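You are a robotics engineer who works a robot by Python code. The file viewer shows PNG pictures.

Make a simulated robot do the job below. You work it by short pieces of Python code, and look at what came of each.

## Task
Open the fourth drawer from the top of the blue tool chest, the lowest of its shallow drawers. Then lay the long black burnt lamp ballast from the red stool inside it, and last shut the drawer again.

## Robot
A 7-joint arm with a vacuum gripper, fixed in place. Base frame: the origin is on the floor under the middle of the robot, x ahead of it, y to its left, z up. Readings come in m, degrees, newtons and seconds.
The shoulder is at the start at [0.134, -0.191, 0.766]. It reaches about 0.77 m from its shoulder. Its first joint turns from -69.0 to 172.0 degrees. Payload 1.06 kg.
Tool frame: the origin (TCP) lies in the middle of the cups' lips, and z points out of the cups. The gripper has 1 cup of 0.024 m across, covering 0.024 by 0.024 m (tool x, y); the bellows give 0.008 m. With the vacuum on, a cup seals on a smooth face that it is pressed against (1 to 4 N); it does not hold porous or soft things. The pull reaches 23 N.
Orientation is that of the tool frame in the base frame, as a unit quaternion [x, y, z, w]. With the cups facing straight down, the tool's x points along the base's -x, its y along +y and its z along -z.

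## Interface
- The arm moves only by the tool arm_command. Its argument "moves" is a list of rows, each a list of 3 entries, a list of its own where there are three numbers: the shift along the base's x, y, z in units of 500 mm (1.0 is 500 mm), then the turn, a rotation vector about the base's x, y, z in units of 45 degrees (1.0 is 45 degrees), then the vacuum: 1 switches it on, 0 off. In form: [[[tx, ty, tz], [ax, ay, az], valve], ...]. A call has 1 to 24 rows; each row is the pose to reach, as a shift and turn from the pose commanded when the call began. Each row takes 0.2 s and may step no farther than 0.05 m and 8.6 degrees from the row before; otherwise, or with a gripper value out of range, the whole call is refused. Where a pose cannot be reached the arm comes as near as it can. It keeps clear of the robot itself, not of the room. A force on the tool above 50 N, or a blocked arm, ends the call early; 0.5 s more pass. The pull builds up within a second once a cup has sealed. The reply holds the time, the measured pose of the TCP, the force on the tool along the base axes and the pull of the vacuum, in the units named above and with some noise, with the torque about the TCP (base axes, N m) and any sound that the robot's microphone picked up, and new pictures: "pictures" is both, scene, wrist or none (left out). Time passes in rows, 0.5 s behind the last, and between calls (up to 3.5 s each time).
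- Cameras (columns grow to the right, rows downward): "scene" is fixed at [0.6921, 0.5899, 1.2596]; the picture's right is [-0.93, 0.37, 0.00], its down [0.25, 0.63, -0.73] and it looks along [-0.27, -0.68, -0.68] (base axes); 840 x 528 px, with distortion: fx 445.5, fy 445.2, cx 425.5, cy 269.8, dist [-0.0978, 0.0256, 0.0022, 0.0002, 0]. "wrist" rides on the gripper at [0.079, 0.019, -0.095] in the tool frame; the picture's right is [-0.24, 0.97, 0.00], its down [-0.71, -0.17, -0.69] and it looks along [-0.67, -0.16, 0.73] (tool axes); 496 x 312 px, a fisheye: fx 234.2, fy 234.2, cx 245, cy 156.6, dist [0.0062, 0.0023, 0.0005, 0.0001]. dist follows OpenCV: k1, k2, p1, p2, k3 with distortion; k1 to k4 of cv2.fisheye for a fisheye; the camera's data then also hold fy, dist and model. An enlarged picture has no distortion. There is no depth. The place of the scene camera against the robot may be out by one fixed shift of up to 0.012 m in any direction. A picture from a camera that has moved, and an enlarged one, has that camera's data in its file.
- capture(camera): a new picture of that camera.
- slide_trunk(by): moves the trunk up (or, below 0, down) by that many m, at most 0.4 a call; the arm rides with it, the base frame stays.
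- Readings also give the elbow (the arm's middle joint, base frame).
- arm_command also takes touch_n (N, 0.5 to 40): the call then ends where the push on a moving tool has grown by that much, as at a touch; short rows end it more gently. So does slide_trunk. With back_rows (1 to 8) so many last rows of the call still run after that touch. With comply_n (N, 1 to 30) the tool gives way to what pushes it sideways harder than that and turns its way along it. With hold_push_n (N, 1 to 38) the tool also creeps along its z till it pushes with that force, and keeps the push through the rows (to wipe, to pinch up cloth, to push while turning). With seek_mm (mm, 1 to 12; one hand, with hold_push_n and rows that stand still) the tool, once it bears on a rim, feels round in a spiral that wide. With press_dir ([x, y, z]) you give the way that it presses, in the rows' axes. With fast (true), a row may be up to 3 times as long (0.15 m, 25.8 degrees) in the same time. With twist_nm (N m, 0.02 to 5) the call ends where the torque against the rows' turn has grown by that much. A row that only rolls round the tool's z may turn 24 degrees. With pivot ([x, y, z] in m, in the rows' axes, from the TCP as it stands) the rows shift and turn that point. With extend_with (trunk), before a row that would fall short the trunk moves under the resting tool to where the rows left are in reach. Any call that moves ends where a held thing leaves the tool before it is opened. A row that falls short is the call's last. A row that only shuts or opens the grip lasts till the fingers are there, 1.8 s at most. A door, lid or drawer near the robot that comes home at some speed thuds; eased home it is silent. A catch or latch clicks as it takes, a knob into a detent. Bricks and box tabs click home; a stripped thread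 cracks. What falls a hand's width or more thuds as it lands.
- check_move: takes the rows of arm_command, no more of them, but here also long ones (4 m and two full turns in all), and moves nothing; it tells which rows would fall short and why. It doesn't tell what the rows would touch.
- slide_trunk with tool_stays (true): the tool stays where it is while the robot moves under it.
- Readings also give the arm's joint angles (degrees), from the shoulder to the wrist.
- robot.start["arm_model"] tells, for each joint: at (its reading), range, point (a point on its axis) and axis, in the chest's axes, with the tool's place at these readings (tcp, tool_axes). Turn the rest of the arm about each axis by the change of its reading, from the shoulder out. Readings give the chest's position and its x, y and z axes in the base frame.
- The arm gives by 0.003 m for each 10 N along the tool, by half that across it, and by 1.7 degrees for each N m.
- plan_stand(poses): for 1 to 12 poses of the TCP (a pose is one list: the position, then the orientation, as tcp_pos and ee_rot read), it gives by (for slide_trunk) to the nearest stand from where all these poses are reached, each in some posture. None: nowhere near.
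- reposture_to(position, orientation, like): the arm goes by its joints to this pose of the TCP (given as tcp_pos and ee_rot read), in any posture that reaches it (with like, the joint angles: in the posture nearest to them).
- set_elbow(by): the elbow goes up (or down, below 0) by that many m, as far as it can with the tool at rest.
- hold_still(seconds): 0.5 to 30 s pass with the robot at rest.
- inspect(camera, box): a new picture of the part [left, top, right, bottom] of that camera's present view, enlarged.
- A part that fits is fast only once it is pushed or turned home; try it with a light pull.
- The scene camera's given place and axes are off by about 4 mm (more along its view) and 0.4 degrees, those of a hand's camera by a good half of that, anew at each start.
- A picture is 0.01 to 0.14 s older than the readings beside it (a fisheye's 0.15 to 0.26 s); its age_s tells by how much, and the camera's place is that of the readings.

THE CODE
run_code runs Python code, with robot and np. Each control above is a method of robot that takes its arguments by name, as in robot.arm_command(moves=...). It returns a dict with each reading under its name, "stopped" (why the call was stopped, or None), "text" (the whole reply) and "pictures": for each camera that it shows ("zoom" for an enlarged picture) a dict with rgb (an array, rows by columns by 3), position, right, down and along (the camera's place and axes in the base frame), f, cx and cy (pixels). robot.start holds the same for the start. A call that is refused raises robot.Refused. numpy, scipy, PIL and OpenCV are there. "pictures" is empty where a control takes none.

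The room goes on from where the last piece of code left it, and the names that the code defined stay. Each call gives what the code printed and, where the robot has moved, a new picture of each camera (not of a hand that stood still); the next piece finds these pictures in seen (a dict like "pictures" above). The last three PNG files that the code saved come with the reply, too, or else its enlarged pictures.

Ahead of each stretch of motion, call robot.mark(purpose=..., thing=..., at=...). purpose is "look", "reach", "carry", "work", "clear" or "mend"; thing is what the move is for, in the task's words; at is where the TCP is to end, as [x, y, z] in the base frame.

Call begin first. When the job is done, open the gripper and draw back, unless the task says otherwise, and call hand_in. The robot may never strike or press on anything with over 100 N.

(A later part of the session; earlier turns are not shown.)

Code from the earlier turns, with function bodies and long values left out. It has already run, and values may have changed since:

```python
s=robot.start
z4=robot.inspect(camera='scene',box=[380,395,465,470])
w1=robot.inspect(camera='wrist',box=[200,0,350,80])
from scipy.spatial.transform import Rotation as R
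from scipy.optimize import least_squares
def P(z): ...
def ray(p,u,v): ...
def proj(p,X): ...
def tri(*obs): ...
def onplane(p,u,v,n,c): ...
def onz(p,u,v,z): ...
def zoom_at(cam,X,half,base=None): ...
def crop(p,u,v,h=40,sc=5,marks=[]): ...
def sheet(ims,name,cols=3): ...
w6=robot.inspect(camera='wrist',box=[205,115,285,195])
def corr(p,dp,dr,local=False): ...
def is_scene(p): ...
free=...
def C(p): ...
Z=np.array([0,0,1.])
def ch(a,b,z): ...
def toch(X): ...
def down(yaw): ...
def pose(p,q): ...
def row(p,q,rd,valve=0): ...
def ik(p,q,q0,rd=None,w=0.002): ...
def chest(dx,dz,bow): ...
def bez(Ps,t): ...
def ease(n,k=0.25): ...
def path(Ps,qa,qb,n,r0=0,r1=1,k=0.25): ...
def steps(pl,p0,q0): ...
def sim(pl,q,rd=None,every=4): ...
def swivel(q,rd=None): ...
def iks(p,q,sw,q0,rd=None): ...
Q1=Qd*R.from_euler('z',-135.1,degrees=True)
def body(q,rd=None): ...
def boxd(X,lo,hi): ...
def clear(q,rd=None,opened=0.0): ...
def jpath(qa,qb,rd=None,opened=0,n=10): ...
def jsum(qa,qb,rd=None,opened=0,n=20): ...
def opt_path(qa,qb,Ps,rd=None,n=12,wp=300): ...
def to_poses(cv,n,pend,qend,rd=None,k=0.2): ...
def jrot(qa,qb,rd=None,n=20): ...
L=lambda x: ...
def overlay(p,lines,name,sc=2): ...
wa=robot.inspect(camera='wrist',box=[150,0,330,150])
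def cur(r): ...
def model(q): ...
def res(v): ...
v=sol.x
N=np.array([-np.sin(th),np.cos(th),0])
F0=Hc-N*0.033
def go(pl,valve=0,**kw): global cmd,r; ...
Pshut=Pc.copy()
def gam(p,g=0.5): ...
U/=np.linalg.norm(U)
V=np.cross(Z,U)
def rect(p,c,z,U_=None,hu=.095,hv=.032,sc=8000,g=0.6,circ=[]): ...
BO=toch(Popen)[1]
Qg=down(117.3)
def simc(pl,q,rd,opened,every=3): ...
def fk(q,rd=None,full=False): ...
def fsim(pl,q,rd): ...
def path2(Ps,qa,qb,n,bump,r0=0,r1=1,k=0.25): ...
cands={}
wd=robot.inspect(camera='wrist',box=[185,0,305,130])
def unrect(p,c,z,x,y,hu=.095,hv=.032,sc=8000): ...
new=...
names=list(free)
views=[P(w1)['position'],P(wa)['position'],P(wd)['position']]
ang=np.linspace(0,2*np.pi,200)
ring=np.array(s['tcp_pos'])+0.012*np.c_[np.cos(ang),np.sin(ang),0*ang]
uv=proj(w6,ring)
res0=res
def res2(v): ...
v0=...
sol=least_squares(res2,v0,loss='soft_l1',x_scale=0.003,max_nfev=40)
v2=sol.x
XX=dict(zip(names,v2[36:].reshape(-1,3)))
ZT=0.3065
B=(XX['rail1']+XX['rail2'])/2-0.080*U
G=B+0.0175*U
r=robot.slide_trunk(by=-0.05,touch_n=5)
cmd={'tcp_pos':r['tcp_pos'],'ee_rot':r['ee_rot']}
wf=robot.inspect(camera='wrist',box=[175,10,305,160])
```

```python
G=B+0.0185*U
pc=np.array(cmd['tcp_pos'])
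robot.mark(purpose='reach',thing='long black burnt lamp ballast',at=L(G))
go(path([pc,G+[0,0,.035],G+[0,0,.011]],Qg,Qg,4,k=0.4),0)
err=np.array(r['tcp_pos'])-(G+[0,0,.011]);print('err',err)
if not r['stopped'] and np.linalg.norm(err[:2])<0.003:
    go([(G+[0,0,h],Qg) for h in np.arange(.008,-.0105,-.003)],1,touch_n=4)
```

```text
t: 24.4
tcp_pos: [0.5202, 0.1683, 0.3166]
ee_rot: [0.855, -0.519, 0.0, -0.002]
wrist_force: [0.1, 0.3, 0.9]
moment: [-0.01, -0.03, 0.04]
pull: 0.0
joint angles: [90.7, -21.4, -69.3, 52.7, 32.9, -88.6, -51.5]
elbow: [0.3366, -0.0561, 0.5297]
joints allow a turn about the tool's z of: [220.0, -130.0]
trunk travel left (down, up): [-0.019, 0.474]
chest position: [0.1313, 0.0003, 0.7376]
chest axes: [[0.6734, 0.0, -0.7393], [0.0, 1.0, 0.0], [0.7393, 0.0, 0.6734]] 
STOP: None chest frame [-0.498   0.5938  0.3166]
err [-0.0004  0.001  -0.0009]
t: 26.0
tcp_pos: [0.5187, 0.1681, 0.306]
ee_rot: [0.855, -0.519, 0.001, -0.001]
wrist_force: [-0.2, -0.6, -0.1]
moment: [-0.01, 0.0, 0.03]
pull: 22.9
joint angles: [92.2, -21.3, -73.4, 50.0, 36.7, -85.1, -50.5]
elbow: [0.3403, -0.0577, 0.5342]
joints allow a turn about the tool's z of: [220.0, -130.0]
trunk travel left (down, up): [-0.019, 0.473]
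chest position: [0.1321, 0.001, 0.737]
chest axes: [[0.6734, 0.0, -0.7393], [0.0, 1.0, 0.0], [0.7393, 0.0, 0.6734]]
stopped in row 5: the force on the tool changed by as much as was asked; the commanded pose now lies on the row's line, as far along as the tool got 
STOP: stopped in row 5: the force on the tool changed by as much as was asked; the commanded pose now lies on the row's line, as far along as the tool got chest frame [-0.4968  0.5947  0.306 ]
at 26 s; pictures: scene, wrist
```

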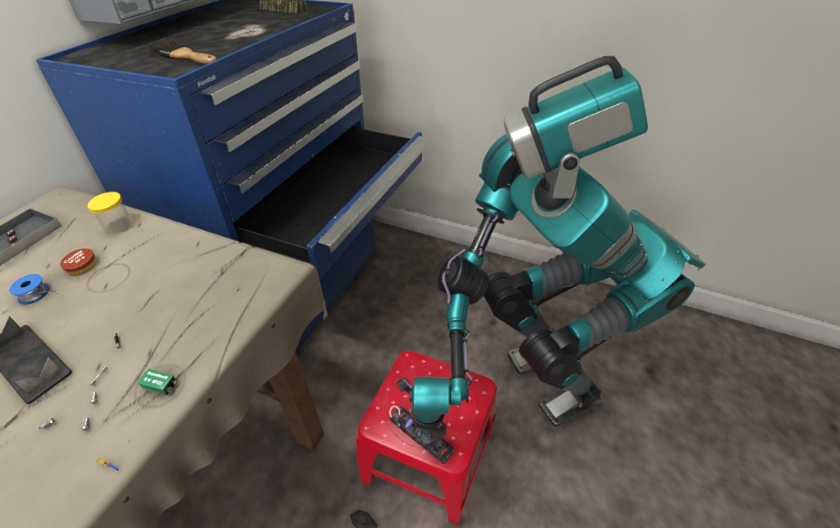

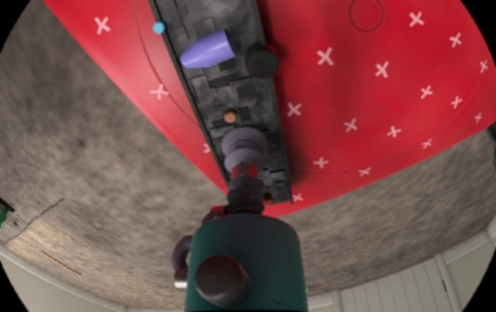

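```python
Pg=np.array(r['tcp_pos']);rg=r;wg=seen['wrist']
Qp=down(45.1)
def trunk(rd,by):
    A=R.from_euler('y',-1.37*by/0.05,degrees=True).as_matrix()@np.array(rd['chest axes']).T
    return {'chest position':np.array(rd['chest position'])+np.array([-0.011,0,0.0435])*by/0.05,'chest axes':A.T}
for by in (0,0.1,0.2):
    ps=Pg+[0,0,by]
    pl=path([ps,ps+[0,0,max(.25-by,.08)],ch(-.25,.48,.69),ch(-.06,.26,.68),ch(-.04,.13,.68),ch(-.04,.13,.635)],Qg,Qp,22,0.1,0.9)
    full=pl+[(ch(-.04,.13,.58),Qp),(ch(-.04,.13,.525),Qp)]
    print(by,steps(pl,ps,Qg))
    simc(full,r['joint angles'],trunk(r,by),BO,2)
    if by==0: print(robot.check_move(moves=[row(p,q,cmd,1) for p,q in full])['text'])
```

```text
0 (np.float64(0.04744339068297551), np.float64(5.00646980591943))
1 [-0.496  0.594  0.332] [ 92. -19. -71.  58.  36. -91. -48.] 0.0 29 {'chest': (0.454, 'elbow'), 'bench': (0.153, 'cam'), 'wall': (0.645, 'elbow'), 'drawer': (0.224, 'elbow')}
3 [-0.482  0.587  0.401] [  93.  -15.  -66.   75.   37. -106.  -44.] 0.0 29 {'chest': (0.431, 'elbow'), 'bench': (0.146, 'cam'), 'wall': (0.637, 'elbow'), 'drawer': (0.202, 'elbow')}
5 [-0.441  0.564  0.482] [ 103.   -4.  -67.   97.   55. -115.  -21.] 0.01 44 {'chest': (0.361, 'elbow'), 'bench': (0.137, 'cam'), 'wall': (0.625, 'elbow'), 'drawer': (0.131, 'elbow')}
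7 [-0.384  0.526  0.547] [ 115.   11.  -67.  115.   76. -115.   -0.] 0.0 60 {'chest': (0.285, 'elbow'), 'bench': (0.125, 'fore'), 'wall': (0.591, 'elbow'), 'drawer': (0.055, 'elbow')}
9 [-0.319  0.478  0.596] [ 122.   26.  -62.  127.   91. -115.   11.] 0.0 67 {'chest': (0.234, 'elbow'), 'bench': (0.122, 'wrist'), 'wall': (0.53, 'elbow'), 'drawer': (0.016, 'elbow')}
11 [-0.252  0.42   0.63 ] [ 126.   43.  -56.  133.  102. -115.   14.] 0.0 70 {'chest': (0.208, 'elbow'), 'bench': (0.144, 'box'), 'wall': (0.448, 'elbow'), 'drawer': (0.018, 'elbow')}
13 [-0.187  0.356  0.654] [ 128.   59.  -52.  132.  107. -115.    9.] 0.0 72 {'chest': (0.209, 'elbow'), 'bench': (0.182, 'box'), 'wall': (0.362, 'elbow'), 'drawer': (0.037, 'elbow')}
15 [-0.126  0.284  0.667] [ 131.   72.  -54.  124.  106. -115.   -1.] 0.0 73 {'chest': (0.196, 'wrist'), 'bench': (0.24, 'box'), 'wall': (0.3, 'elbow'), 'drawer': (0.046, 'cup')}
17 [-0.074  0.207  0.668] [ 133.   77.  -59.  110.   99. -115.  -11.] 0.0 72 {'chest': (0.119, 'wrist'), 'bench': (0.292, 'box'), 'wall': (0.277, 'elbow'), 'drawer': (0.043, 'cup')}
19 [-0.044  0.145  0.655] [ 132.   75.  -61.   96.   91. -114.  -25.] 0.0 71 {'chest': (0.057, 'wrist'), 'bench': (0.321, 'box'), 'wall': (0.285, 'elbow'), 'drawer': (0.03, 'cup')}
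21 [-0.04   0.13   0.635] [ 130.   75.  -62.   92.   89. -110.  -28.] 0.0 73 {'chest': (0.042, 'wrist'), 'bench': (0.325, 'box'), 'wall': (0.286, 'elbow'), 'drawer': (0.01, 'cup')}
23 [-0.04   0.13   0.525] [118.  78. -69.  96.  86. -92. -28.] 0.0 86 {'chest': (0.042, 'wrist'), 'bench': (0.317, 'side'), 'wall': (0.272, 'elbow'), 'drawer': (-0.025, 'box')}
every row is in reach
0.1 (np.float64(0.04336005369510525), np.float64(5.00646980591943))
1 [-0.494  0.593  0.43 ] [ 94. -21. -71.  52.  39. -90. -51.] 0.0 29 {'chest': (0.467, 'elbow'), 'bench': (0.152, 'cam'), 'wall': (0.642, 'elbow'), 'drawer': (0.238, 'elbow')}
3 [-0.469  0.58   0.488] [  92.  -13.  -65.   74.   39. -104.  -46.] 0.0 31 {'chest': (0.434, 'elbow'), 'bench': (0.14, 'cam'), 'wall': (0.622, 'elbow'), 'drawer': (0.205, 'elbow')}
5 [-0.416  0.548  0.545] [  95.   -1.  -64.   97.   49. -115.  -28.] 0.01 40 {'chest': (0.373, 'elbow'), 'bench': (0.13, 'cam'), 'wall': (0.589, 'elbow'), 'drawer': (0.144, 'elbow')}
7 [-0.355  0.505  0.589] [ 103.   16.  -65.  115.   67. -115.   -9.] 0.0 54 {'chest': (0.298, 'elbow'), 'bench': (0.125, 'wrist'), 'wall': (0.541, 'elbow'), 'drawer': (0.076, 'elbow')}
9 [-0.292  0.455  0.621] [ 106.   31.  -60.  127.   77. -115.    0.] 0.0 61 {'chest': (0.255, 'elbow'), 'bench': (0.129, 'flange'), 'wall': (0.477, 'elbow'), 'drawer': (0.05, 'elbow')}
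11 [-0.23   0.399  0.644] [ 106.   46.  -52.  132.   84. -115.    2.] 0.0 64 {'chest': (0.236, 'elbow'), 'bench': (0.154, 'box'), 'wall': (0.404, 'elbow'), 'drawer': (0.052, 'elbow')}
13 [-0.17   0.338  0.66 ] [ 104.   60.  -46.  131.   89. -112.   -2.] 0.0 68 {'chest': (0.236, 'elbow'), 'bench': (0.197, 'box'), 'wall': (0.333, 'elbow'), 'drawer': (0.073, 'elbow')}
15 [-0.116  0.271  0.669] [ 102.   70.  -42.  123.   89. -109.   -8.] 0.0 72 {'chest': (0.183, 'wrist'), 'bench': (0.25, 'box'), 'wall': (0.284, 'elbow'), 'drawer': (0.044, 'cup')}
17 [-0.07   0.2    0.668] [ 101.   74.  -42.  109.   86. -107.  -16.] 0.0 72 {'chest': (0.112, 'wrist'), 'bench': (0.296, 'box'), 'wall': (0.268, 'elbow'), 'drawer': (0.043, 'cup')}
19 [-0.043  0.143  0.654] [ 103.   71.  -44.   94.   80. -106.  -28.] 0.0 70 {'chest': (0.055, 'wrist'), 'bench': (0.322, 'box'), 'wall': (0.281, 'elbow'), 'drawer': (0.029, 'cup')}
21 [-0.04   0.13   0.635] [ 102.   69.  -45.   90.   78. -104.  -31.] 0.0 70 {'chest': (0.042, 'wrist'), 'bench': (0.325, 'box'), 'wall': (0.286, 'elbow'), 'drawer': (0.01, 'cup')}
23 [-0.04   0.13   0.525] [ 90.  67. -49.  86.  74. -88. -32.] 0.0 78 {'chest': (0.042, 'wrist'), 'bench': (0.313, 'side'), 'wall': (0.287, 'elbow'), 'drawer': (-0.025, 'box')}
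0.2 (np.float64(0.04022742464885111), np.float64(5.00646980591943))
1 [-0.491  0.592  0.527] [102. -19. -85.  50.  59. -83. -48.] 0.0 54 {'chest': (0.455, 'elbow'), 'bench': (0.15, 'cam'), 'wall': (0.641, 'elbow'), 'drawer': (0.258, 'elbow')}
3 [-0.452  0.57   0.567] [102.  -5. -81.  76.  58. -93. -38.] 0.0 58 {'chest': (0.392, 'elbow'), 'bench': (0.13, 'cam'), 'wall': (0.607, 'elbow'), 'drawer': (0.198, 'elbow')}
5 [-0.392  0.532  0.601] [ 100.    9.  -76.   97.   59. -101.  -25.] 0.0 57 {'chest': (0.34, 'elbow'), 'bench': (0.127, 'cam'), 'wall': (0.555, 'elbow'), 'drawer': (0.15, 'elbow')}
7 [-0.331  0.487  0.627] [  98.   22.  -69.  112.   62. -107.  -16.] 0.0 58 {'chest': (0.302, 'elbow'), 'bench': (0.128, 'flange'), 'wall': (0.495, 'elbow'), 'drawer': (0.12, 'elbow')}
9 [-0.27   0.437  0.645] [  95.   35.  -62.  122.   66. -108.  -11.] 0.0 60 {'chest': (0.277, 'elbow'), 'bench': (0.139, 'flange'), 'wall': (0.431, 'elbow'), 'drawer': (0.107, 'elbow')}
11 [-0.213  0.383  0.659] [  93.   48.  -55.  126.   70. -107.   -9.] 0.0 65 {'chest': (0.264, 'elbow'), 'bench': (0.165, 'box'), 'wall': (0.365, 'elbow'), 'drawer': (0.115, 'cup')}
13 [-0.158  0.324  0.667] [  90.   59.  -50.  124.   74. -103.  -11.] 0.0 70 {'chest': (0.236, 'wrist'), 'bench': (0.209, 'box'), 'wall': (0.309, 'elbow'), 'drawer': (0.07, 'cup')}
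15 [-0.108  0.261  0.671] [ 88.  67. -46. 116.  77. -99. -15.] 0.0 74 {'chest': (0.173, 'wrist'), 'bench': (0.258, 'box'), 'wall': (0.274, 'elbow'), 'drawer': (0.046, 'cup')}
17 [-0.066  0.194  0.668] [ 89.  69. -45. 102.  77. -97. -20.] 0.0 75 {'chest': (0.106, 'wrist'), 'bench': (0.299, 'box'), 'wall': (0.267, 'elbow'), 'drawer': (0.043, 'cup')}
19 [-0.043  0.141  0.653] [ 92.  65. -46.  86.  74. -95. -31.] 0.0 72 {'chest': (0.053, 'wrist'), 'bench': (0.322, 'box'), 'wall': (0.286, 'elbow'), 'drawer': (0.028, 'cup')}
21 [-0.04   0.13   0.635] [ 92.  63. -47.  80.  72. -93. -35.] 0.0 72 {'chest': (0.042, 'wrist'), 'bench': (0.324, 'side'), 'wall': (0.295, 'elbow'), 'drawer': (0.01, 'cup')}
23 [-0.04   0.13   0.525] [ 86.  55. -51.  68.  68. -79. -39.] 0.0 74 {'chest': (0.042, 'wrist'), 'bench': (0.306, 'side'), 'wall': (0.319, 'elbow'), 'drawer': (-0.025, 'box')}
at 26 s; pictures: scene, wrist
```

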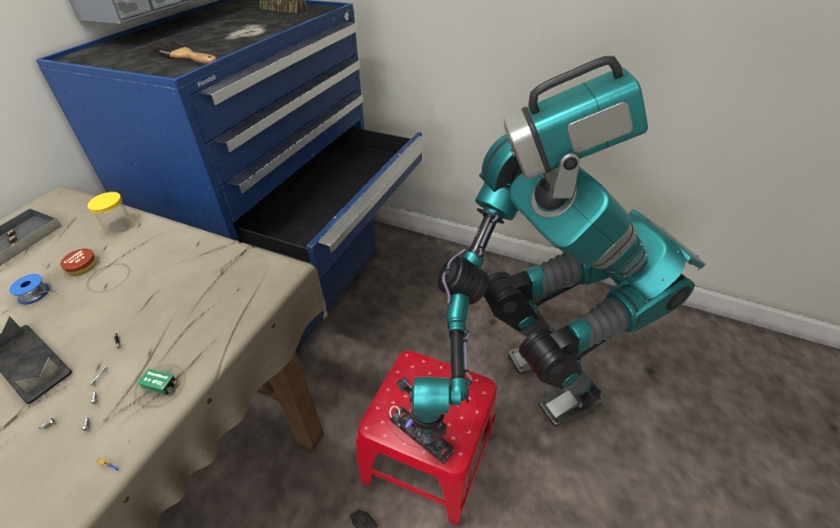

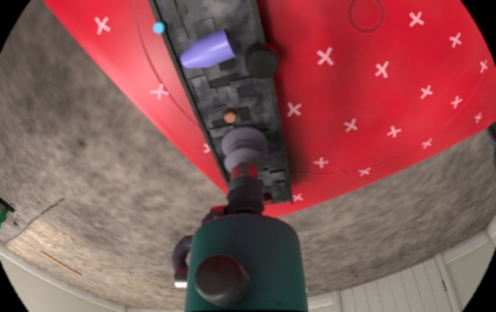

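```python
for by in (0.1,0.16,0.2):
    print(by,ik(Pg+[0,0,by],Qg,np.array(r['joint angles']),trunk(r,by),0.02),ik(Pshut,Q1,np.array([53.6,54.2,-15.9,68.8,-54.3,-39.8,-61.8]),trunk(r,by),0.02))
Pp=ch(-.02,.13,.529)
robot.mark(purpose='carry',thing='long black burnt lamp ballast',at=L(Pp))
r=robot.slide_trunk(by=0.16);print(r['text'],r['stopped'])
cmd={'tcp_pos':r['tcp_pos'],'ee_rot':r['ee_rot']}
```

```text
0.1 (array([ 94.2, -23. , -74.3,  44.6,  41.6, -83.6, -52.4]), 0.01) (array([ 58.2,  50.5, -21.6,  56.6, -65.5, -37.6, -49.7]), 0.01)
0.16 (array([ 98.9, -23. , -83.2,  41.7,  53.8, -79.8, -51.2]), 0.04) (array([ 66.8,  45.9, -33.6,  37.4, -78.2, -37.7, -30.7]), 0.03)
0.2 (array([105.4, -23. , -97.2,  40.8,  70.6, -74.1, -49.2]), 0.56) (array([ 77. ,  39.4, -46.8,  14.9, -88.6, -38.5, -11. ]), 0.09)
t: 27.7
tcp_pos: [0.5195, 0.168, 0.3996]
ee_rot: [0.855, -0.519, 0.0, -0.002]
wrist_force: [0.5, -0.2, -1.1]
moment: [0.03, -0.02, 0.02]
pull: 23.2
joint angles: [97.9, -23.6, -85.5, 39.8, 54.0, -77.0, -51.2]
elbow: [0.3353, -0.0427, 0.6616]
out of reach, approached as far as the arm can: row 1
trunk travel left (down, up): [-0.114, 0.379]
chest position: [0.1058, -0.0012, 0.8291]
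chest axes: [[0.7213, 0.0, -0.6926], [0.0, 1.0, 0.0], [0.6926, 0.0, 0.7213]] None
at 28 s; pictures: scene, wrist
```

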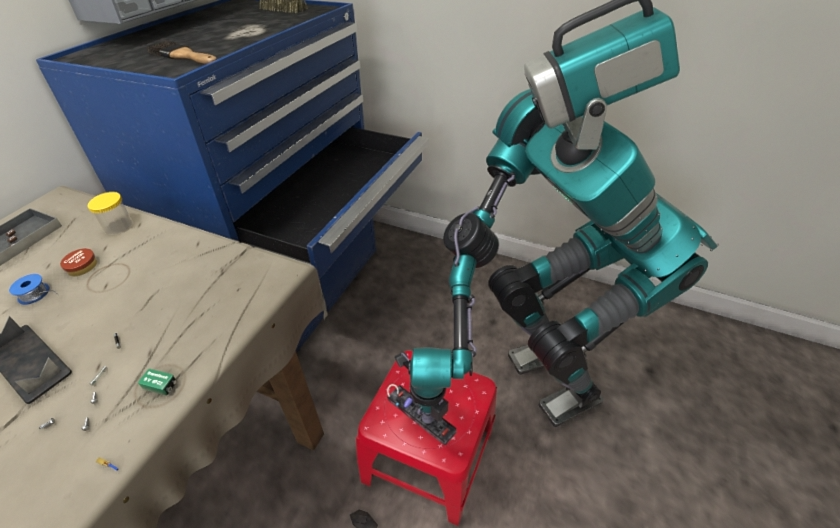

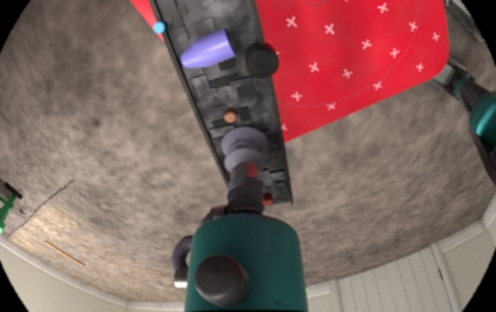

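```python
ps=np.array(r['tcp_pos'])
Pp=ch(-.02,.135,.529)
pl=path([ps,ps+[-.01,-.01,.2],ch(-.26,.52,.72),ch(-.05,.27,.69),ch(-.02,.135,.72),ch(-.02,.135,.615)],Qg,Qp,24,0.05,0.85,k=0.2)
print(steps(pl,ps,Qg))
full=pl+[(ch(-.02,.135,.58),Qp),(ch(-.02,.135,.52),Qp)]
qD=simc(full,r['joint angles'],r,BO,1)
print(robot.check_move(moves=[row(p,q,cmd,1) for p,q in full[2:]])['text'])
def ballclear(p,q):
    dR=(q*Qg.inv())
    ptsb=[p+dR.apply(B-Pg+u*U+w*V-[0,0,.016]) for u in (-.095,0,.082) for w in (-.02,.02)]
    return min(boxd(toch(x),[-.315,BO-.02,.5],[.315,BO+.034,.61]) for x in ptsb),min(boxd(toch(x),[-2,-.5,0],[-.43,.35,.71]) for x in ptsb)
print(np.array([ballclear(p,q) for p,q in full]).T)
print({k:np.round(toch(c),3) for k,(c,rr) in body(qD,r).items()})
plB=pl
```

```text
(np.float64(0.04121385655985163), np.float64(4.393777994413807))
0 [-0.497  0.594  0.406] [ 98. -23. -85.  42.  54. -78. -50.] 0.0 44 {'chest': (0.471, 'elbow'), 'bench': (0.152, 'cam'), 'wall': (0.651, 'elbow'), 'drawer': (0.245, 'elbow')}
1 [-0.494  0.594  0.426] [ 99. -20. -84.  50.  53. -83. -47.] 0.0 48 {'chest': (0.453, 'elbow'), 'bench': (0.151, 'cam'), 'wall': (0.646, 'elbow'), 'drawer': (0.226, 'elbow')}
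2 [-0.487  0.591  0.455] [100. -15. -81.  61.  53. -89. -42.] 0.0 50 {'chest': (0.431, 'elbow'), 'bench': (0.151, 'cam'), 'wall': (0.639, 'elbow'), 'drawer': (0.205, 'elbow')}
3 [-0.473  0.586  0.489] [100. -11. -78.  72.  53. -96. -34.] 0.0 49 {'chest': (0.409, 'elbow'), 'bench': (0.149, 'cam'), 'wall': (0.628, 'elbow'), 'drawer': (0.182, 'elbow')}
4 [-0.452  0.577  0.523] [ 100.   -6.  -74.   84.   54. -103.  -27.] 0.0 48 {'chest': (0.387, 'elbow'), 'bench': (0.146, 'cam'), 'wall': (0.615, 'elbow'), 'drawer': (0.161, 'elbow')}
5 [-0.427  0.565  0.554] [ 100.   -2.  -69.   94.   55. -110.  -20.] 0.0 47 {'chest': (0.368, 'elbow'), 'bench': (0.145, 'cam'), 'wall': (0.6, 'elbow'), 'drawer': (0.142, 'elbow')}
6 [-0.399  0.549  0.58 ] [ 100.    4.  -66.  103.   59. -115.  -13.] 0.0 48 {'chest': (0.346, 'elbow'), 'bench': (0.149, 'cam'), 'wall': (0.584, 'elbow'), 'drawer': (0.12, 'elbow')}
7 [-0.37   0.531  0.602] [ 104.   11.  -67.  112.   67. -115.   -4.] 0.0 54 {'chest': (0.313, 'elbow'), 'bench': (0.149, 'fore'), 'wall': (0.563, 'elbow'), 'drawer': (0.094, 'elbow')}
8 [-0.34   0.511  0.622] [ 107.   18.  -65.  119.   74. -115.    2.] 0.0 59 {'chest': (0.285, 'elbow'), 'bench': (0.144, 'flange'), 'wall': (0.537, 'elbow'), 'drawer': (0.077, 'elbow')}
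9 [-0.309  0.488  0.638] [ 109.   25.  -63.  125.   79. -115.    6.] 0.0 62 {'chest': (0.264, 'elbow'), 'bench': (0.143, 'flange'), 'wall': (0.507, 'elbow'), 'drawer': (0.067, 'elbow')}
10 [-0.279  0.464  0.651] [ 110.   32.  -60.  129.   84. -115.    9.] 0.0 64 {'chest': (0.248, 'elbow'), 'bench': (0.149, 'flange'), 'wall': (0.473, 'elbow'), 'drawer': (0.064, 'elbow')}
11 [-0.249  0.438  0.662] [ 110.   40.  -57.  132.   88. -115.   10.] 0.0 65 {'chest': (0.237, 'elbow'), 'bench': (0.157, 'box'), 'wall': (0.437, 'elbow'), 'drawer': (0.065, 'elbow')}
12 [-0.219  0.411  0.672] [ 109.   47.  -53.  134.   90. -115.   10.] 0.0 66 {'chest': (0.231, 'elbow'), 'bench': (0.168, 'box'), 'wall': (0.399, 'elbow'), 'drawer': (0.07, 'elbow')}
13 [-0.19   0.382  0.679] [ 108.   54.  -50.  134.   92. -114.    8.] 0.0 68 {'chest': (0.231, 'elbow'), 'bench': (0.185, 'box'), 'wall': (0.362, 'elbow'), 'drawer': (0.079, 'elbow')}
14 [-0.162  0.353  0.684] [ 107.   61.  -47.  133.   94. -113.    5.] 0.0 69 {'chest': (0.234, 'elbow'), 'bench': (0.207, 'box'), 'wall': (0.327, 'elbow'), 'drawer': (0.09, 'elbow')}
15 [-0.135  0.322  0.688] [ 106.   67.  -45.  130.   94. -111.    1.] 0.0 71 {'chest': (0.234, 'wrist'), 'bench': (0.233, 'box'), 'wall': (0.297, 'elbow'), 'drawer': (0.083, 'cup')}
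16 [-0.11  0.29  0.69] [ 105.   72.  -44.  126.   93. -110.   -3.] 0.0 73 {'chest': (0.202, 'wrist'), 'bench': (0.259, 'box'), 'wall': (0.274, 'elbow'), 'drawer': (0.07, 'cup')}
17 [-0.085  0.256  0.69 ] [ 104.   75.  -44.  121.   92. -108.   -7.] 0.0 74 {'chest': (0.169, 'wrist'), 'bench': (0.282, 'box'), 'wall': (0.259, 'elbow'), 'drawer': (0.065, 'cup')}
18 [-0.063  0.222  0.687] [ 103.   77.  -44.  114.   90. -107.  -11.] 0.0 75 {'chest': (0.134, 'wrist'), 'bench': (0.304, 'box'), 'wall': (0.252, 'elbow'), 'drawer': (0.062, 'cup')}
19 [-0.042  0.187  0.679] [ 103.   77.  -45.  106.   87. -106.  -19.] 0.0 74 {'chest': (0.099, 'wrist'), 'bench': (0.324, 'box'), 'wall': (0.252, 'elbow'), 'drawer': (0.054, 'cup')}
20 [-0.028  0.157  0.664] [ 102.   75.  -46.   98.   84. -104.  -26.] 0.0 74 {'chest': (0.069, 'wrist'), 'bench': (0.338, 'box'), 'wall': (0.258, 'elbow'), 'drawer': (0.039, 'cup')}
21 [-0.021  0.139  0.641] [ 101.   74.  -48.   93.   82. -101.  -30.] 0.0 75 {'chest': (0.051, 'wrist'), 'bench': (0.343, 'box'), 'wall': (0.263, 'elbow'), 'drawer': (0.015, 'cup')}
22 [-0.02   0.135  0.622] [ 99.  74. -48.  92.  81. -98. -31.] 0.0 76 {'chest': (0.047, 'wrist'), 'bench': (0.344, 'side'), 'wall': (0.263, 'elbow'), 'drawer': (-0.004, 'cup')}
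23 [-0.02   0.135  0.615] [ 98.  74. -49.  92.  81. -97. -31.] 0.0 77 {'chest': (0.047, 'wrist'), 'bench': (0.342, 'side'), 'wall': (0.263, 'elbow'), 'drawer': (-0.01, 'cup')}
24 [-0.02   0.135  0.58 ] [ 94.  73. -50.  91.  79. -92. -32.] 0.0 80 {'chest': (0.047, 'wrist'), 'bench': (0.336, 'side'), 'wall': (0.263, 'elbow'), 'drawer': (-0.013, 'cup')}
25 [-0.02   0.135  0.52 ] [ 89.  70. -53.  87.  77. -84. -32.] 0.0 84 {'chest': (0.047, 'wrist'), 'bench': (0.333, 'side'), 'wall': (0.269, 'elbow'), 'drawer': (-0.03, 'flange')}
every row is in reach
[[0.2825 0.2739 0.2606 0.2449 0.2262 0.2043 0.1834 0.1664 0.1507 0.1342
  0.1181 0.1028 0.0885 0.0761 0.0671 0.0632 0.0645 0.0643 0.0613 0.0538
  0.0515 0.054  0.0558 0.056  0.056  0.056 ]
 [0.1279 0.1274 0.1257 0.1221 0.1161 0.1154 0.1246 0.1434 0.1588 0.1635
  0.1597 0.1556 0.1619 0.178  0.2021 0.2293 0.2557 0.2811 0.3051 0.3256
  0.3404 0.3469 0.348  0.3481 0.3481 0.3481]]
{'cup': array([-0.02 ,  0.135,  0.528]), 'box': array([-0.05 ,  0.135,  0.59 ]), 'cam': array([0.065, 0.155, 0.62 ]), 'flange': array([-0.02 ,  0.135,  0.63 ]), 'wrist': array([-0.02 ,  0.135,  0.703]), 'side': array([-0.057,  0.194,  0.703]), 'fore': array([0.044, 0.21 , 0.714]), 'elbow': array([0.166, 0.357, 0.741])}
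at 28 s; pictures: scene, wrist
```

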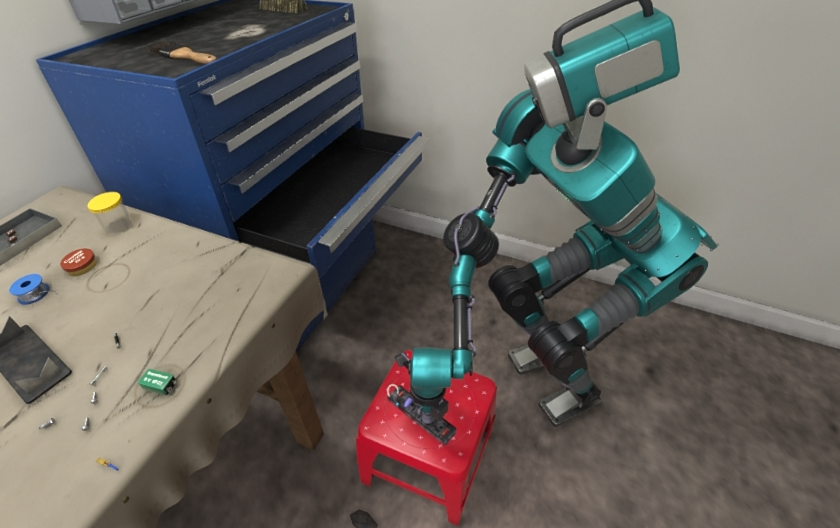

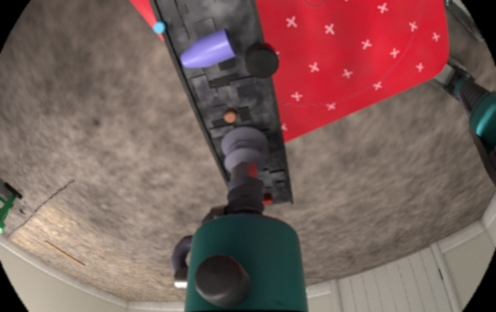

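```python
Pp=ch(-.02,.13,.528)
pl=path([ps,ps+[-.01,-.01,.2],ch(-.26,.52,.72),ch(-.05,.27,.69),ch(-.02,.13,.72),ch(-.02,.13,.615)],Qg,Qp,24,0.05,0.85,k=0.2)
robot.mark(purpose='carry',thing='long black burnt lamp ballast',at=L(Pp))
go(pl,1)
```

```text
t: 32.9
tcp_pos: [0.5125, -0.4984, 0.614]
ee_rot: [-0.383, 0.924, 0.0, -0.001]
wrist_force: [0.1, 0.2, -1.3]
moment: [0.02, 0.0, -0.01]
pull: 22.7
joint angles: [119.7, 75.5, -75.8, 89.2, 86.6, -90.6, -31.7]
elbow: [0.219, -0.4754, 0.7972]
joints allow a turn about the tool's z of: [200.0, -140.0]
trunk travel left (down, up): [-0.114, 0.379]
chest position: [0.1057, -0.0013, 0.8296]
chest axes: [[0.7216, 0.0, -0.6923], [0.0, 1.0, 0.0001], [0.6923, -0.0001, 0.7216]] 
STOP: None chest frame [-0.0205  0.1284  0.614 ]
at 33 s; pictures: scene, wrist
```

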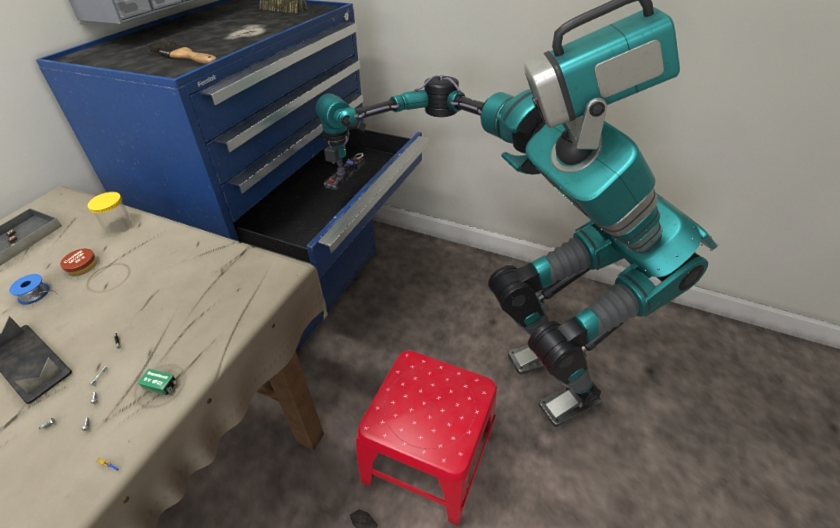

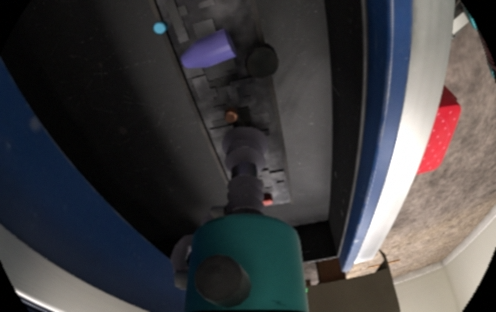

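```python
wv=C(seen['wrist'])
print('floor/front edge',toch(onplane(wv,331,120,N,F0@N+0.205)),toch(onz(wv,331,120,0.513)),'front top inner',toch(onz(wv,366,120,0.607)))
robot.mark(purpose='carry',thing='long black burnt lamp ballast',at=L(Pp))
go([(ch(-.02,.13,.615-(.615-.541)*u),Qp) for u in ease(5,0.4)],1)
if not r['stopped'] and r['wrist_force'][2]<1.5:
    go([(ch(-.02,.13,z),Qp) for z in np.arange(.538,.5135,-.003)],1,touch_n=3)
```

```text
floor/front edge [-0.0842  0.205   0.5206] [-0.09    0.2072  0.513 ] front top inner [-0.023   0.2016  0.607 ]
t: 34.2
tcp_pos: [0.5113, -0.4988, 0.5417]
ee_rot: [-0.383, 0.924, 0.0, -0.001]
wrist_force: [-0.4, 0.9, -0.9]
moment: [0.04, -0.02, 0.01]
pull: 23.4
joint angles: [111.0, 73.8, -78.0, 86.7, 84.4, -79.9, -32.2]
elbow: [0.2249, -0.4739, 0.78]
joints allow a turn about the tool's z of: [200.0, -140.0]
trunk travel left (down, up): [-0.114, 0.379]
chest position: [0.1057, -0.0013, 0.8296]
chest axes: [[0.7216, 0.0001, -0.6923], [0.0, 1.0, 0.0001], [0.6923, -0.0001, 0.7216]] 
STOP: None chest frame [-0.0194  0.129   0.5417]
t: 36.0
tcp_pos: [0.5116, -0.4981, 0.5278]
ee_rot: [-0.383, 0.924, 0.0, -0.001]
wrist_force: [-0.6, 0.0, -0.7]
moment: [0.01, 0.01, -0.02]
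pull: 22.6
joint angles: [109.4, 73.0, -78.3, 85.7, 83.9, -78.0, -32.4]
elbow: [0.2261, -0.4698, 0.7754]
joints allow a turn about the tool's z of: [200.0, -140.0]
trunk travel left (down, up): [-0.114, 0.378]
chest position: [0.1056, -0.0012, 0.8296]
chest axes: [[0.7217, 0.0, -0.6922], [0.0, 1.0, 0.0], [0.6922, 0.0, 0.7217]]
stopped in row 7: the force on the tool changed by as much as was asked; the commanded pose now lies on the row's line, as far along as the tool got 
STOP: stopped in row 7: the force on the tool changed by as much as was asked; the commanded pose now lies on the row's line, as far along as the tool got chest frame [-0.0201  0.1293  0.5278]
at 36 s; pictures: scene, wrist
```

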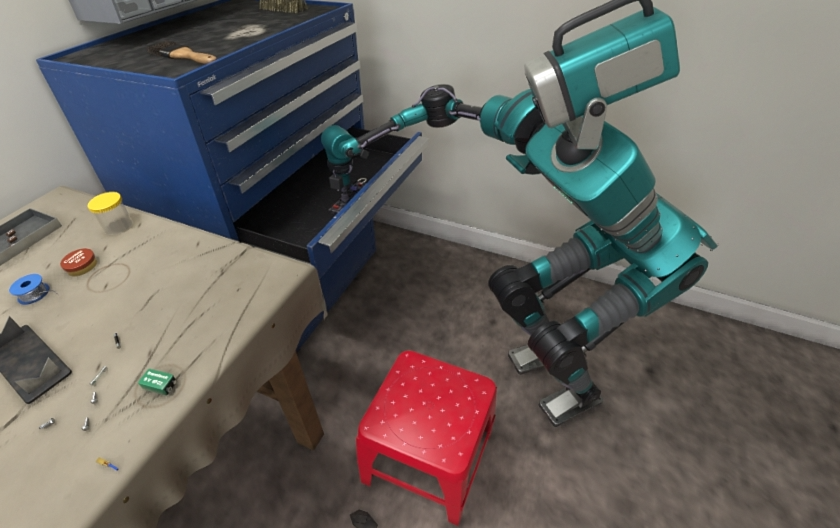

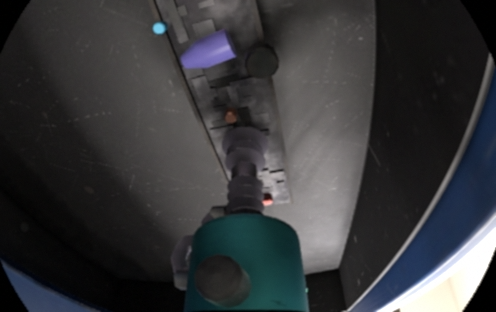

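```python
Pr=np.array(r['tcp_pos'])
Q2=R.from_rotvec(np.cross(-Z,-N)*np.pi/2)*Qp;print(Q2.as_matrix())
Pu=ch(-.02,.132,.60)
ZC=0.541
plC=path([Pu,ch(-.02,.14,.70),ch(-.01,.30,.72),ch(0,.385,.57),ch(0,.33,ZC-.008),ch(0,.29,ZC),ch(0,.247,ZC)],Qp,Q2,18,0.05,0.78)
print(steps(plC,Pu,Qp))
full=[(Pu,Qp)]+plC+[(ch(0,b,ZC),Q2) for b in (.2,.15,.1,.05,-.012)]
simc(full,r['joint angles'],r,BO,1)
print(robot.check_move(moves=[row(p,q,cmd,0) for p,q in full])['text'])
```

```text
[[-0.7062 -0.0003  0.7081]
 [-0.7081 -0.0003 -0.7062]
 [ 0.0004 -1.     -0.    ]]
(np.float64(0.024597497574570963), np.float64(8.353519107413929))
0 [-0.02   0.132  0.6  ] [116.  76. -74.  90.  86. -88. -31.] 0.0 88 {'chest': (0.044, 'wrist'), 'bench': (0.339, 'side'), 'wall': (0.262, 'elbow'), 'drawer': (-0.013, 'cup')}
1 [-0.02   0.132  0.604] [117.  76. -74.  91.  86. -89. -31.] 0.0 87 {'chest': (0.044, 'wrist'), 'bench': (0.34, 'side'), 'wall': (0.261, 'elbow'), 'drawer': (-0.013, 'cup')}
2 [-0.02   0.135  0.616] [118.  76. -74.  92.  86. -91. -30.] 0.0 86 {'chest': (0.047, 'wrist'), 'bench': (0.343, 'side'), 'wall': (0.259, 'elbow'), 'drawer': (-0.008, 'cup')}
3 [-0.019  0.143  0.633] [118.  80. -73. 100.  82. -89. -26.] 0.0 86 {'chest': (0.074, 'wrist'), 'bench': (0.346, 'box'), 'wall': (0.241, 'elbow'), 'drawer': (0.009, 'cup')}
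4 [-0.018  0.159  0.65 ] [118.  86. -73. 112.  76. -86. -19.] 0.0 87 {'chest': (0.112, 'flange'), 'bench': (0.347, 'box'), 'wall': (0.219, 'elbow'), 'drawer': (0.024, 'cup')}
5 [-0.017  0.181  0.661] [117.  91. -74. 124.  68. -84. -11.] 0.0 88 {'chest': (0.138, 'cup'), 'bench': (0.348, 'box'), 'wall': (0.198, 'elbow'), 'drawer': (0.036, 'cup')}
6 [-0.015  0.205  0.666] [115.  96. -77. 134.  56. -82.  -3.] 0.0 91 {'chest': (0.163, 'cup'), 'bench': (0.35, 'box'), 'wall': (0.181, 'elbow'), 'drawer': (0.04, 'cup')}
7 [-0.013  0.23   0.664] [112.  99. -82. 143.  42. -81.   6.] 0.0 94 {'chest': (0.188, 'cup'), 'bench': (0.352, 'box'), 'wall': (0.169, 'elbow'), 'drawer': (0.038, 'cup')}
8 [-0.011  0.253  0.658] [ 170.  102. -145.  144.   23.  -88.    6.] 20.37 85 {'chest': (0.194, 'cup'), 'bench': (0.35, 'box'), 'wall': (0.168, 'elbow'), 'drawer': (0.024, 'cup')}
9 [-0.009  0.275  0.647] [ 155.   99. -147.  144.    1.  -86.   18.] 32.98 94 {'chest': (0.208, 'cup'), 'bench': (0.352, 'box'), 'wall': (0.167, 'elbow'), 'drawer': (0.001, 'cup')}
10 [-0.007  0.294  0.632] [ 138.   94. -147.  144.  -18.  -92.   32.] 27.21 104 {'chest': (0.237, 'cup'), 'bench': (0.357, 'box'), 'wall': (0.178, 'elbow'), 'drawer': (0.007, 'cup')}
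11 [-0.005  0.31   0.613] [  6.  73. -19. 144. -36. -98.  21.] 0.26 90 {'chest': (0.272, 'cup'), 'bench': (0.361, 'box'), 'wall': (0.165, 'elbow'), 'drawer': (0.042, 'cup')}
12 [-0.003  0.32   0.591] [ 10.  65. -28. 135. -51. -97.  22.] 0.0 86 {'chest': (0.282, 'cup'), 'bench': (0.364, 'box'), 'wall': (0.166, 'elbow'), 'drawer': (0.052, 'cup')}
13 [-0.001  0.32   0.566] [ 14.  60. -33. 124. -62. -96.  26.] 0.0 86 {'chest': (0.282, 'cup'), 'bench': (0.366, 'box'), 'wall': (0.172, 'elbow'), 'drawer': (0.052, 'cup')}
14 [-0.     0.305  0.548] [ 16.  59. -33. 118. -62. -93.  30.] 0.0 87 {'chest': (0.267, 'cup'), 'bench': (0.366, 'box'), 'wall': (0.177, 'elbow'), 'drawer': (0.037, 'cup')}
15 [-0.     0.282  0.542] [ 18.  60. -32. 115. -60. -90.  32.] 0.0 89 {'chest': (0.245, 'cup'), 'bench': (0.365, 'box'), 'wall': (0.18, 'elbow'), 'drawer': (0.015, 'cup')}
16 [-0.     0.264  0.541] [ 19.  61. -31. 113. -58. -88.  32.] 0.0 90 {'chest': (0.225, 'cup'), 'bench': (0.365, 'box'), 'wall': (0.182, 'elbow'), 'drawer': (-0.004, 'cup')}
17 [-0.     0.251  0.541] [ 20.  62. -31. 111. -57. -86.  33.] 0.0 90 {'chest': (0.213, 'cup'), 'bench': (0.365, 'box'), 'wall': (0.184, 'elbow'), 'drawer': (-0.013, 'cup')}
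18 [-0.     0.247  0.541] [ 20.  62. -30. 111. -56. -86.  33.] 0.0 90 {'chest': (0.209, 'cup'), 'bench': (0.365, 'box'), 'wall': (0.184, 'elbow'), 'drawer': (-0.013, 'cup')}
19 [0.    0.2   0.541] [ 25.  63. -29. 104. -53. -79.  35.] 0.0 90 {'chest': (0.162, 'cup'), 'bench': (0.365, 'box'), 'wall': (0.193, 'elbow'), 'drawer': (-0.018, 'box')}
20 [-0.     0.15   0.541] [ 32.  62. -29.  95. -51. -71.  36.] 0.0 88 {'chest': (0.112, 'cup'), 'bench': (0.365, 'box'), 'wall': (0.206, 'elbow'), 'drawer': (-0.04, 'flange')}
21 [0.    0.1   0.541] [ 40.  61. -30.  85. -51. -62.  37.] 0.0 84 {'chest': (0.062, 'cup'), 'bench': (0.365, 'box'), 'wall': (0.224, 'elbow'), 'drawer': (-0.04, 'flange')}
22 [-0.     0.05   0.541] [ 50.  58. -32.  72. -53. -52.  40.] 0.0 80 {'chest': (0.012, 'cup'), 'bench': (0.365, 'box'), 'wall': (0.25, 'elbow'), 'drawer': (-0.055, 'wrist')}
23 [-0.    -0.012  0.541] [ 66.  53. -37.  50. -62. -40.  48.] 0.01 74 {'chest': (-0.013, 'cup'), 'bench': (0.365, 'box'), 'wall': (0.297, 'elbow'), 'drawer': (-0.055, 'wrist')}
would fall short: row 11, 12, 13, 14, 15, 16, 17, 18, 19, 20 (row 11: joint 2, 4 at its end (1 is at the shoulder); short by 0.022 m and 7.0 degrees; another posture of the arm reaches the last pose; with extend_with the robot looks for a place from which the rows are in reach)
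at 36 s; pictures: scene, wrist
```

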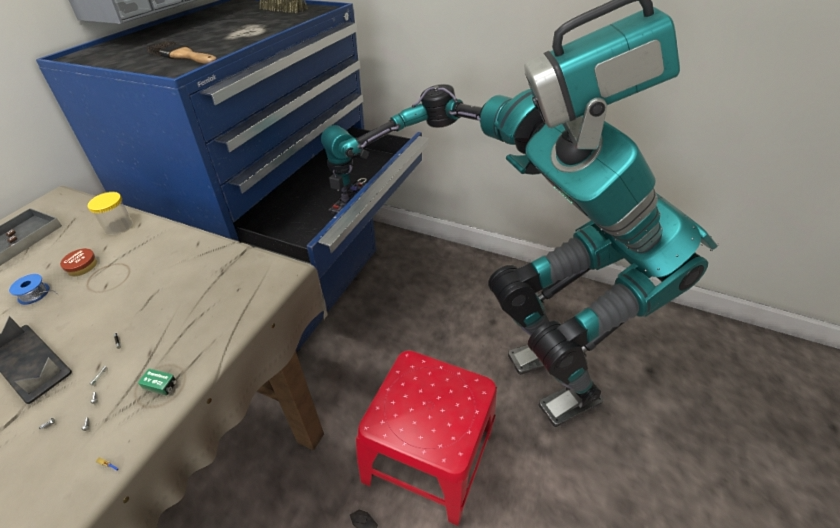

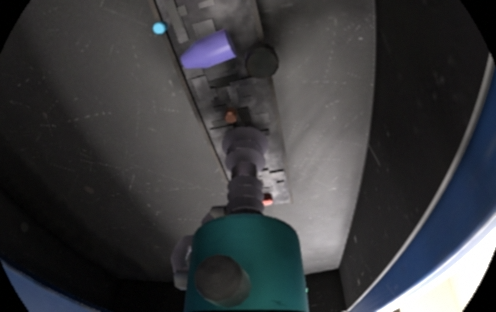

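```python
def path3(Ps,qa,qb,n,nrot,k=0.25):
    pl=path(Ps,qa,qa,n,k=k);rv=(qb*qa.inv()).as_rotvec();f=np.r_[ease(nrot,0.25),np.ones(n-nrot)]
    return [(p,R.from_rotvec(rv*x)*qa) for (p,_),x in zip(pl,f)]
Pu=ch(-.02,.132,.60)
for AC,nrot in ((-.03,14),(-.06,14),(-.06,16)):
    plC=path3([Pu,ch(-.02,.14,.70),ch(AC,.29,.71),ch(AC,.37,.57),ch(AC,.315,ZC-.008),ch(AC,.285,ZC),ch(AC,.247,ZC)],Qp,Q2,20,nrot)
    full=[(Pu,Qp)]+plC+[(ch(AC,b,ZC),Q2) for b in (.15,.05,-.012)]
    print(AC,nrot,steps(plC,Pu,Qp),robot.check_move(moves=[row(p,q,cmd,0) for p,q in full])['text'])
    simc(full,r['joint angles'],r,BO,2);cands[AC,nrot]=plC
```

```text
-0.03 14 (np.float64(0.020718456524971177), np.float64(7.830200053414415)) every row is in reach
1 [-0.02   0.132  0.603] [116.  77. -74.  92.  84. -88. -30.] 0.0 88 {'chest': (0.05, 'wrist'), 'bench': (0.341, 'side'), 'wall': (0.258, 'elbow'), 'drawer': (-0.013, 'cup')}
3 [-0.02   0.139  0.626] [116.  83. -75. 106.  74. -83. -21.] 0.0 88 {'chest': (0.092, 'flange'), 'bench': (0.344, 'box'), 'wall': (0.231, 'elbow'), 'drawer': (0.001, 'cup')}
5 [-0.022  0.166  0.654] [114.  91. -76. 124.  57. -79.  -8.] 0.0 90 {'chest': (0.123, 'cup'), 'bench': (0.343, 'box'), 'wall': (0.199, 'elbow'), 'drawer': (0.028, 'cup')}
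7 [-0.024  0.206  0.663] [109.  96. -82. 138.  33. -80.   9.] 0.0 94 {'chest': (0.165, 'cup'), 'bench': (0.341, 'box'), 'wall': (0.181, 'elbow'), 'drawer': (0.036, 'cup')}
9 [-0.026  0.246  0.654] [ 157.   95. -147.  144.    1.  -89.   20.] 5.5 94 {'chest': (0.202, 'cup'), 'bench': (0.338, 'box'), 'wall': (0.18, 'elbow'), 'drawer': (0.023, 'cup')}
11 [-0.028  0.281  0.632] [ 134.   84. -147.  142.  -24. -106.   38.] 0.0 107 {'chest': (0.243, 'cup'), 'bench': (0.337, 'box'), 'wall': (0.217, 'elbow'), 'drawer': (0.016, 'cup')}
13 [-0.029  0.305  0.599] [  74.   75.  -96.  131.  -42. -115.   36.] 0.07 102 {'chest': (0.267, 'cup'), 'bench': (0.337, 'box'), 'wall': (0.229, 'elbow'), 'drawer': (0.037, 'cup')}
15 [-0.03   0.307  0.559] [  65.   70.  -90.  122.  -46. -114.   39.] 0.0 101 {'chest': (0.269, 'cup'), 'bench': (0.337, 'box'), 'wall': (0.236, 'elbow'), 'drawer': (0.039, 'cup')}
17 [-0.03   0.274  0.541] [  67.   70.  -89.  115.  -43. -108.   42.] 0.0 104 {'chest': (0.236, 'cup'), 'bench': (0.335, 'box'), 'wall': (0.238, 'elbow'), 'drawer': (0.007, 'cup')}
19 [-0.03   0.25   0.541] [  68.   71.  -88.  112.  -41. -103.   44.] 0.0 106 {'chest': (0.212, 'cup'), 'bench': (0.335, 'box'), 'wall': (0.237, 'elbow'), 'drawer': (-0.013, 'cup')}
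21 [-0.03   0.15   0.541] [ 75.  72. -85.  97. -36. -85.  47.] 0.0 106 {'chest': (0.112, 'cup'), 'bench': (0.335, 'box'), 'wall': (0.245, 'elbow'), 'drawer': (-0.04, 'flange')}
23 [-0.03  -0.012  0.541] [ 89.  59. -85.  52. -39. -52.  56.] 0.01 99 {'chest': (-0.013, 'cup'), 'bench': (0.335, 'box'), 'wall': (0.315, 'elbow'), 'drawer': (-0.055, 'wrist')}
-0.06 14 (np.float64(0.020903814779842995), np.float64(7.830200053414415)) every row is in reach
1 [-0.02   0.132  0.603] [116.  77. -74.  92.  84. -88. -30.] 0.0 88 {'chest': (0.05, 'wrist'), 'bench': (0.341, 'side'), 'wall': (0.258, 'elbow'), 'drawer': (-0.013, 'cup')}
3 [-0.021  0.139  0.626] [116.  83. -75. 106.  74. -83. -21.] 0.0 88 {'chest': (0.092, 'flange'), 'bench': (0.344, 'box'), 'wall': (0.231, 'elbow'), 'drawer': (0.001, 'cup')}
5 [-0.027  0.166  0.654] [114.  90. -76. 124.  57. -80.  -7.] 0.0 89 {'chest': (0.124, 'cup'), 'bench': (0.338, 'box'), 'wall': (0.203, 'elbow'), 'drawer': (0.028, 'cup')}
7 [-0.036  0.205  0.663] [109.  93. -82. 138.  33. -82.   9.] 0.0 93 {'chest': (0.165, 'cup'), 'bench': (0.329, 'box'), 'wall': (0.19, 'elbow'), 'drawer': (0.036, 'cup')}
9 [-0.044  0.245  0.655] [ 97.  90. -87. 144.   4. -92.  23.] 1.91 96 {'chest': (0.204, 'cup'), 'bench': (0.321, 'box'), 'wall': (0.199, 'elbow'), 'drawer': (0.025, 'cup')}
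11 [-0.051  0.28   0.633] [  88.   80.  -96.  141.  -24. -107.   30.] 0.0 97 {'chest': (0.242, 'cup'), 'bench': (0.314, 'box'), 'wall': (0.225, 'elbow'), 'drawer': (0.016, 'cup')}
13 [-0.056  0.305  0.6  ] [  71.   70.  -89.  129.  -43. -115.   30.] 0.01 92 {'chest': (0.267, 'cup'), 'bench': (0.31, 'box'), 'wall': (0.245, 'elbow'), 'drawer': (0.037, 'cup')}
15 [-0.059  0.307  0.56 ] [  66.   64.  -87.  120.  -46. -114.   33.] 0.0 90 {'chest': (0.269, 'cup'), 'bench': (0.307, 'box'), 'wall': (0.253, 'elbow'), 'drawer': (0.04, 'cup')}
17 [-0.06   0.275  0.541] [  67.   65.  -86.  113.  -43. -108.   37.] 0.0 94 {'chest': (0.237, 'cup'), 'bench': (0.305, 'box'), 'wall': (0.255, 'elbow'), 'drawer': (0.007, 'cup')}
19 [-0.06   0.25   0.541] [  68.   66.  -85.  111.  -41. -103.   38.] 0.0 97 {'chest': (0.213, 'cup'), 'bench': (0.305, 'box'), 'wall': (0.254, 'elbow'), 'drawer': (-0.013, 'cup')}
21 [-0.06   0.15   0.541] [ 75.  67. -82.  95. -36. -85.  42.] 0.0 100 {'chest': (0.112, 'cup'), 'bench': (0.305, 'box'), 'wall': (0.262, 'elbow'), 'drawer': (-0.04, 'flange')}
23 [-0.06  -0.012  0.541] [ 89.  54. -83.  50. -38. -52.  52.] 0.01 94 {'chest': (-0.013, 'cup'), 'bench': (0.305, 'box'), 'wall': (0.335, 'elbow'), 'drawer': (-0.055, 'wrist')}
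-0.06 16 (np.float64(0.020903814779842995), np.float64(6.856708784125192)) every row is in reach
1 [-0.02   0.132  0.603] [116.  77. -74.  92.  85. -88. -30.] 0.0 88 {'chest': (0.049, 'wrist'), 'bench': (0.341, 'side'), 'wall': (0.259, 'elbow'), 'drawer': (-0.013, 'cup')}
3 [-0.021  0.139  0.626] [116.  82. -74. 104.  77. -85. -23.] 0.0 87 {'chest': (0.085, 'wrist'), 'bench': (0.344, 'box'), 'wall': (0.236, 'elbow'), 'drawer': (0.002, 'cup')}
5 [-0.027  0.166  0.654] [115.  88. -75. 121.  64. -82. -10.] 0.0 88 {'chest': (0.123, 'cup'), 'bench': (0.338, 'box'), 'wall': (0.208, 'elbow'), 'drawer': (0.028, 'cup')}
7 [-0.036  0.205  0.663] [112.  93. -79. 136.  44. -83.   4.] 0.0 91 {'chest': (0.164, 'cup'), 'bench': (0.329, 'box'), 'wall': (0.192, 'elbow'), 'drawer': (0.036, 'cup')}
9 [-0.044  0.245  0.655] [ 122.   91. -105.  144.   18.  -89.   19.] 6.51 94 {'chest': (0.2, 'cup'), 'bench': (0.319, 'box'), 'wall': (0.196, 'elbow'), 'drawer': (0.024, 'cup')}
11 [-0.051  0.28   0.633] [ 30.  54. -19. 142. -24. -98.  -7.] 0.0 59 {'chest': (0.241, 'cup'), 'bench': (0.314, 'box'), 'wall': (0.214, 'elbow'), 'drawer': (0.016, 'cup')}
13 [-0.056  0.305  0.6  ] [ 26.  51. -30. 133. -49. -94.   4.] 0.0 60 {'chest': (0.267, 'cup'), 'bench': (0.31, 'box'), 'wall': (0.21, 'elbow'), 'drawer': (0.037, 'cup')}
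15 [-0.059  0.307  0.56 ] [ 27.  48. -35. 119. -63. -91.  15.] 0.0 60 {'chest': (0.269, 'cup'), 'bench': (0.307, 'box'), 'wall': (0.216, 'elbow'), 'drawer': (0.04, 'cup')}
17 [-0.06   0.275  0.541] [ 30.  48. -34. 111. -62. -86.  20.] 0.0 65 {'chest': (0.237, 'cup'), 'bench': (0.305, 'box'), 'wall': (0.223, 'elbow'), 'drawer': (0.007, 'cup')}
19 [-0.06   0.25   0.541] [ 32.  50. -33. 108. -60. -83.  21.] 0.0 67 {'chest': (0.212, 'cup'), 'bench': (0.305, 'box'), 'wall': (0.226, 'elbow'), 'drawer': (-0.013, 'cup')}
21 [-0.06   0.15   0.541] [ 43.  52. -31.  92. -53. -69.  25.] 0.0 70 {'chest': (0.112, 'cup'), 'bench': (0.305, 'box'), 'wall': (0.249, 'elbow'), 'drawer': (-0.04, 'flange')}
23 [-0.06  -0.012  0.541] [ 73.  46. -39.  46. -62. -42.  41.] 0.01 65 {'chest': (-0.013, 'cup'), 'bench': (0.304, 'box'), 'wall': (0.342, 'elbow'), 'drawer': (-0.055, 'wrist')}
at 36 s; pictures: scene, wrist
```

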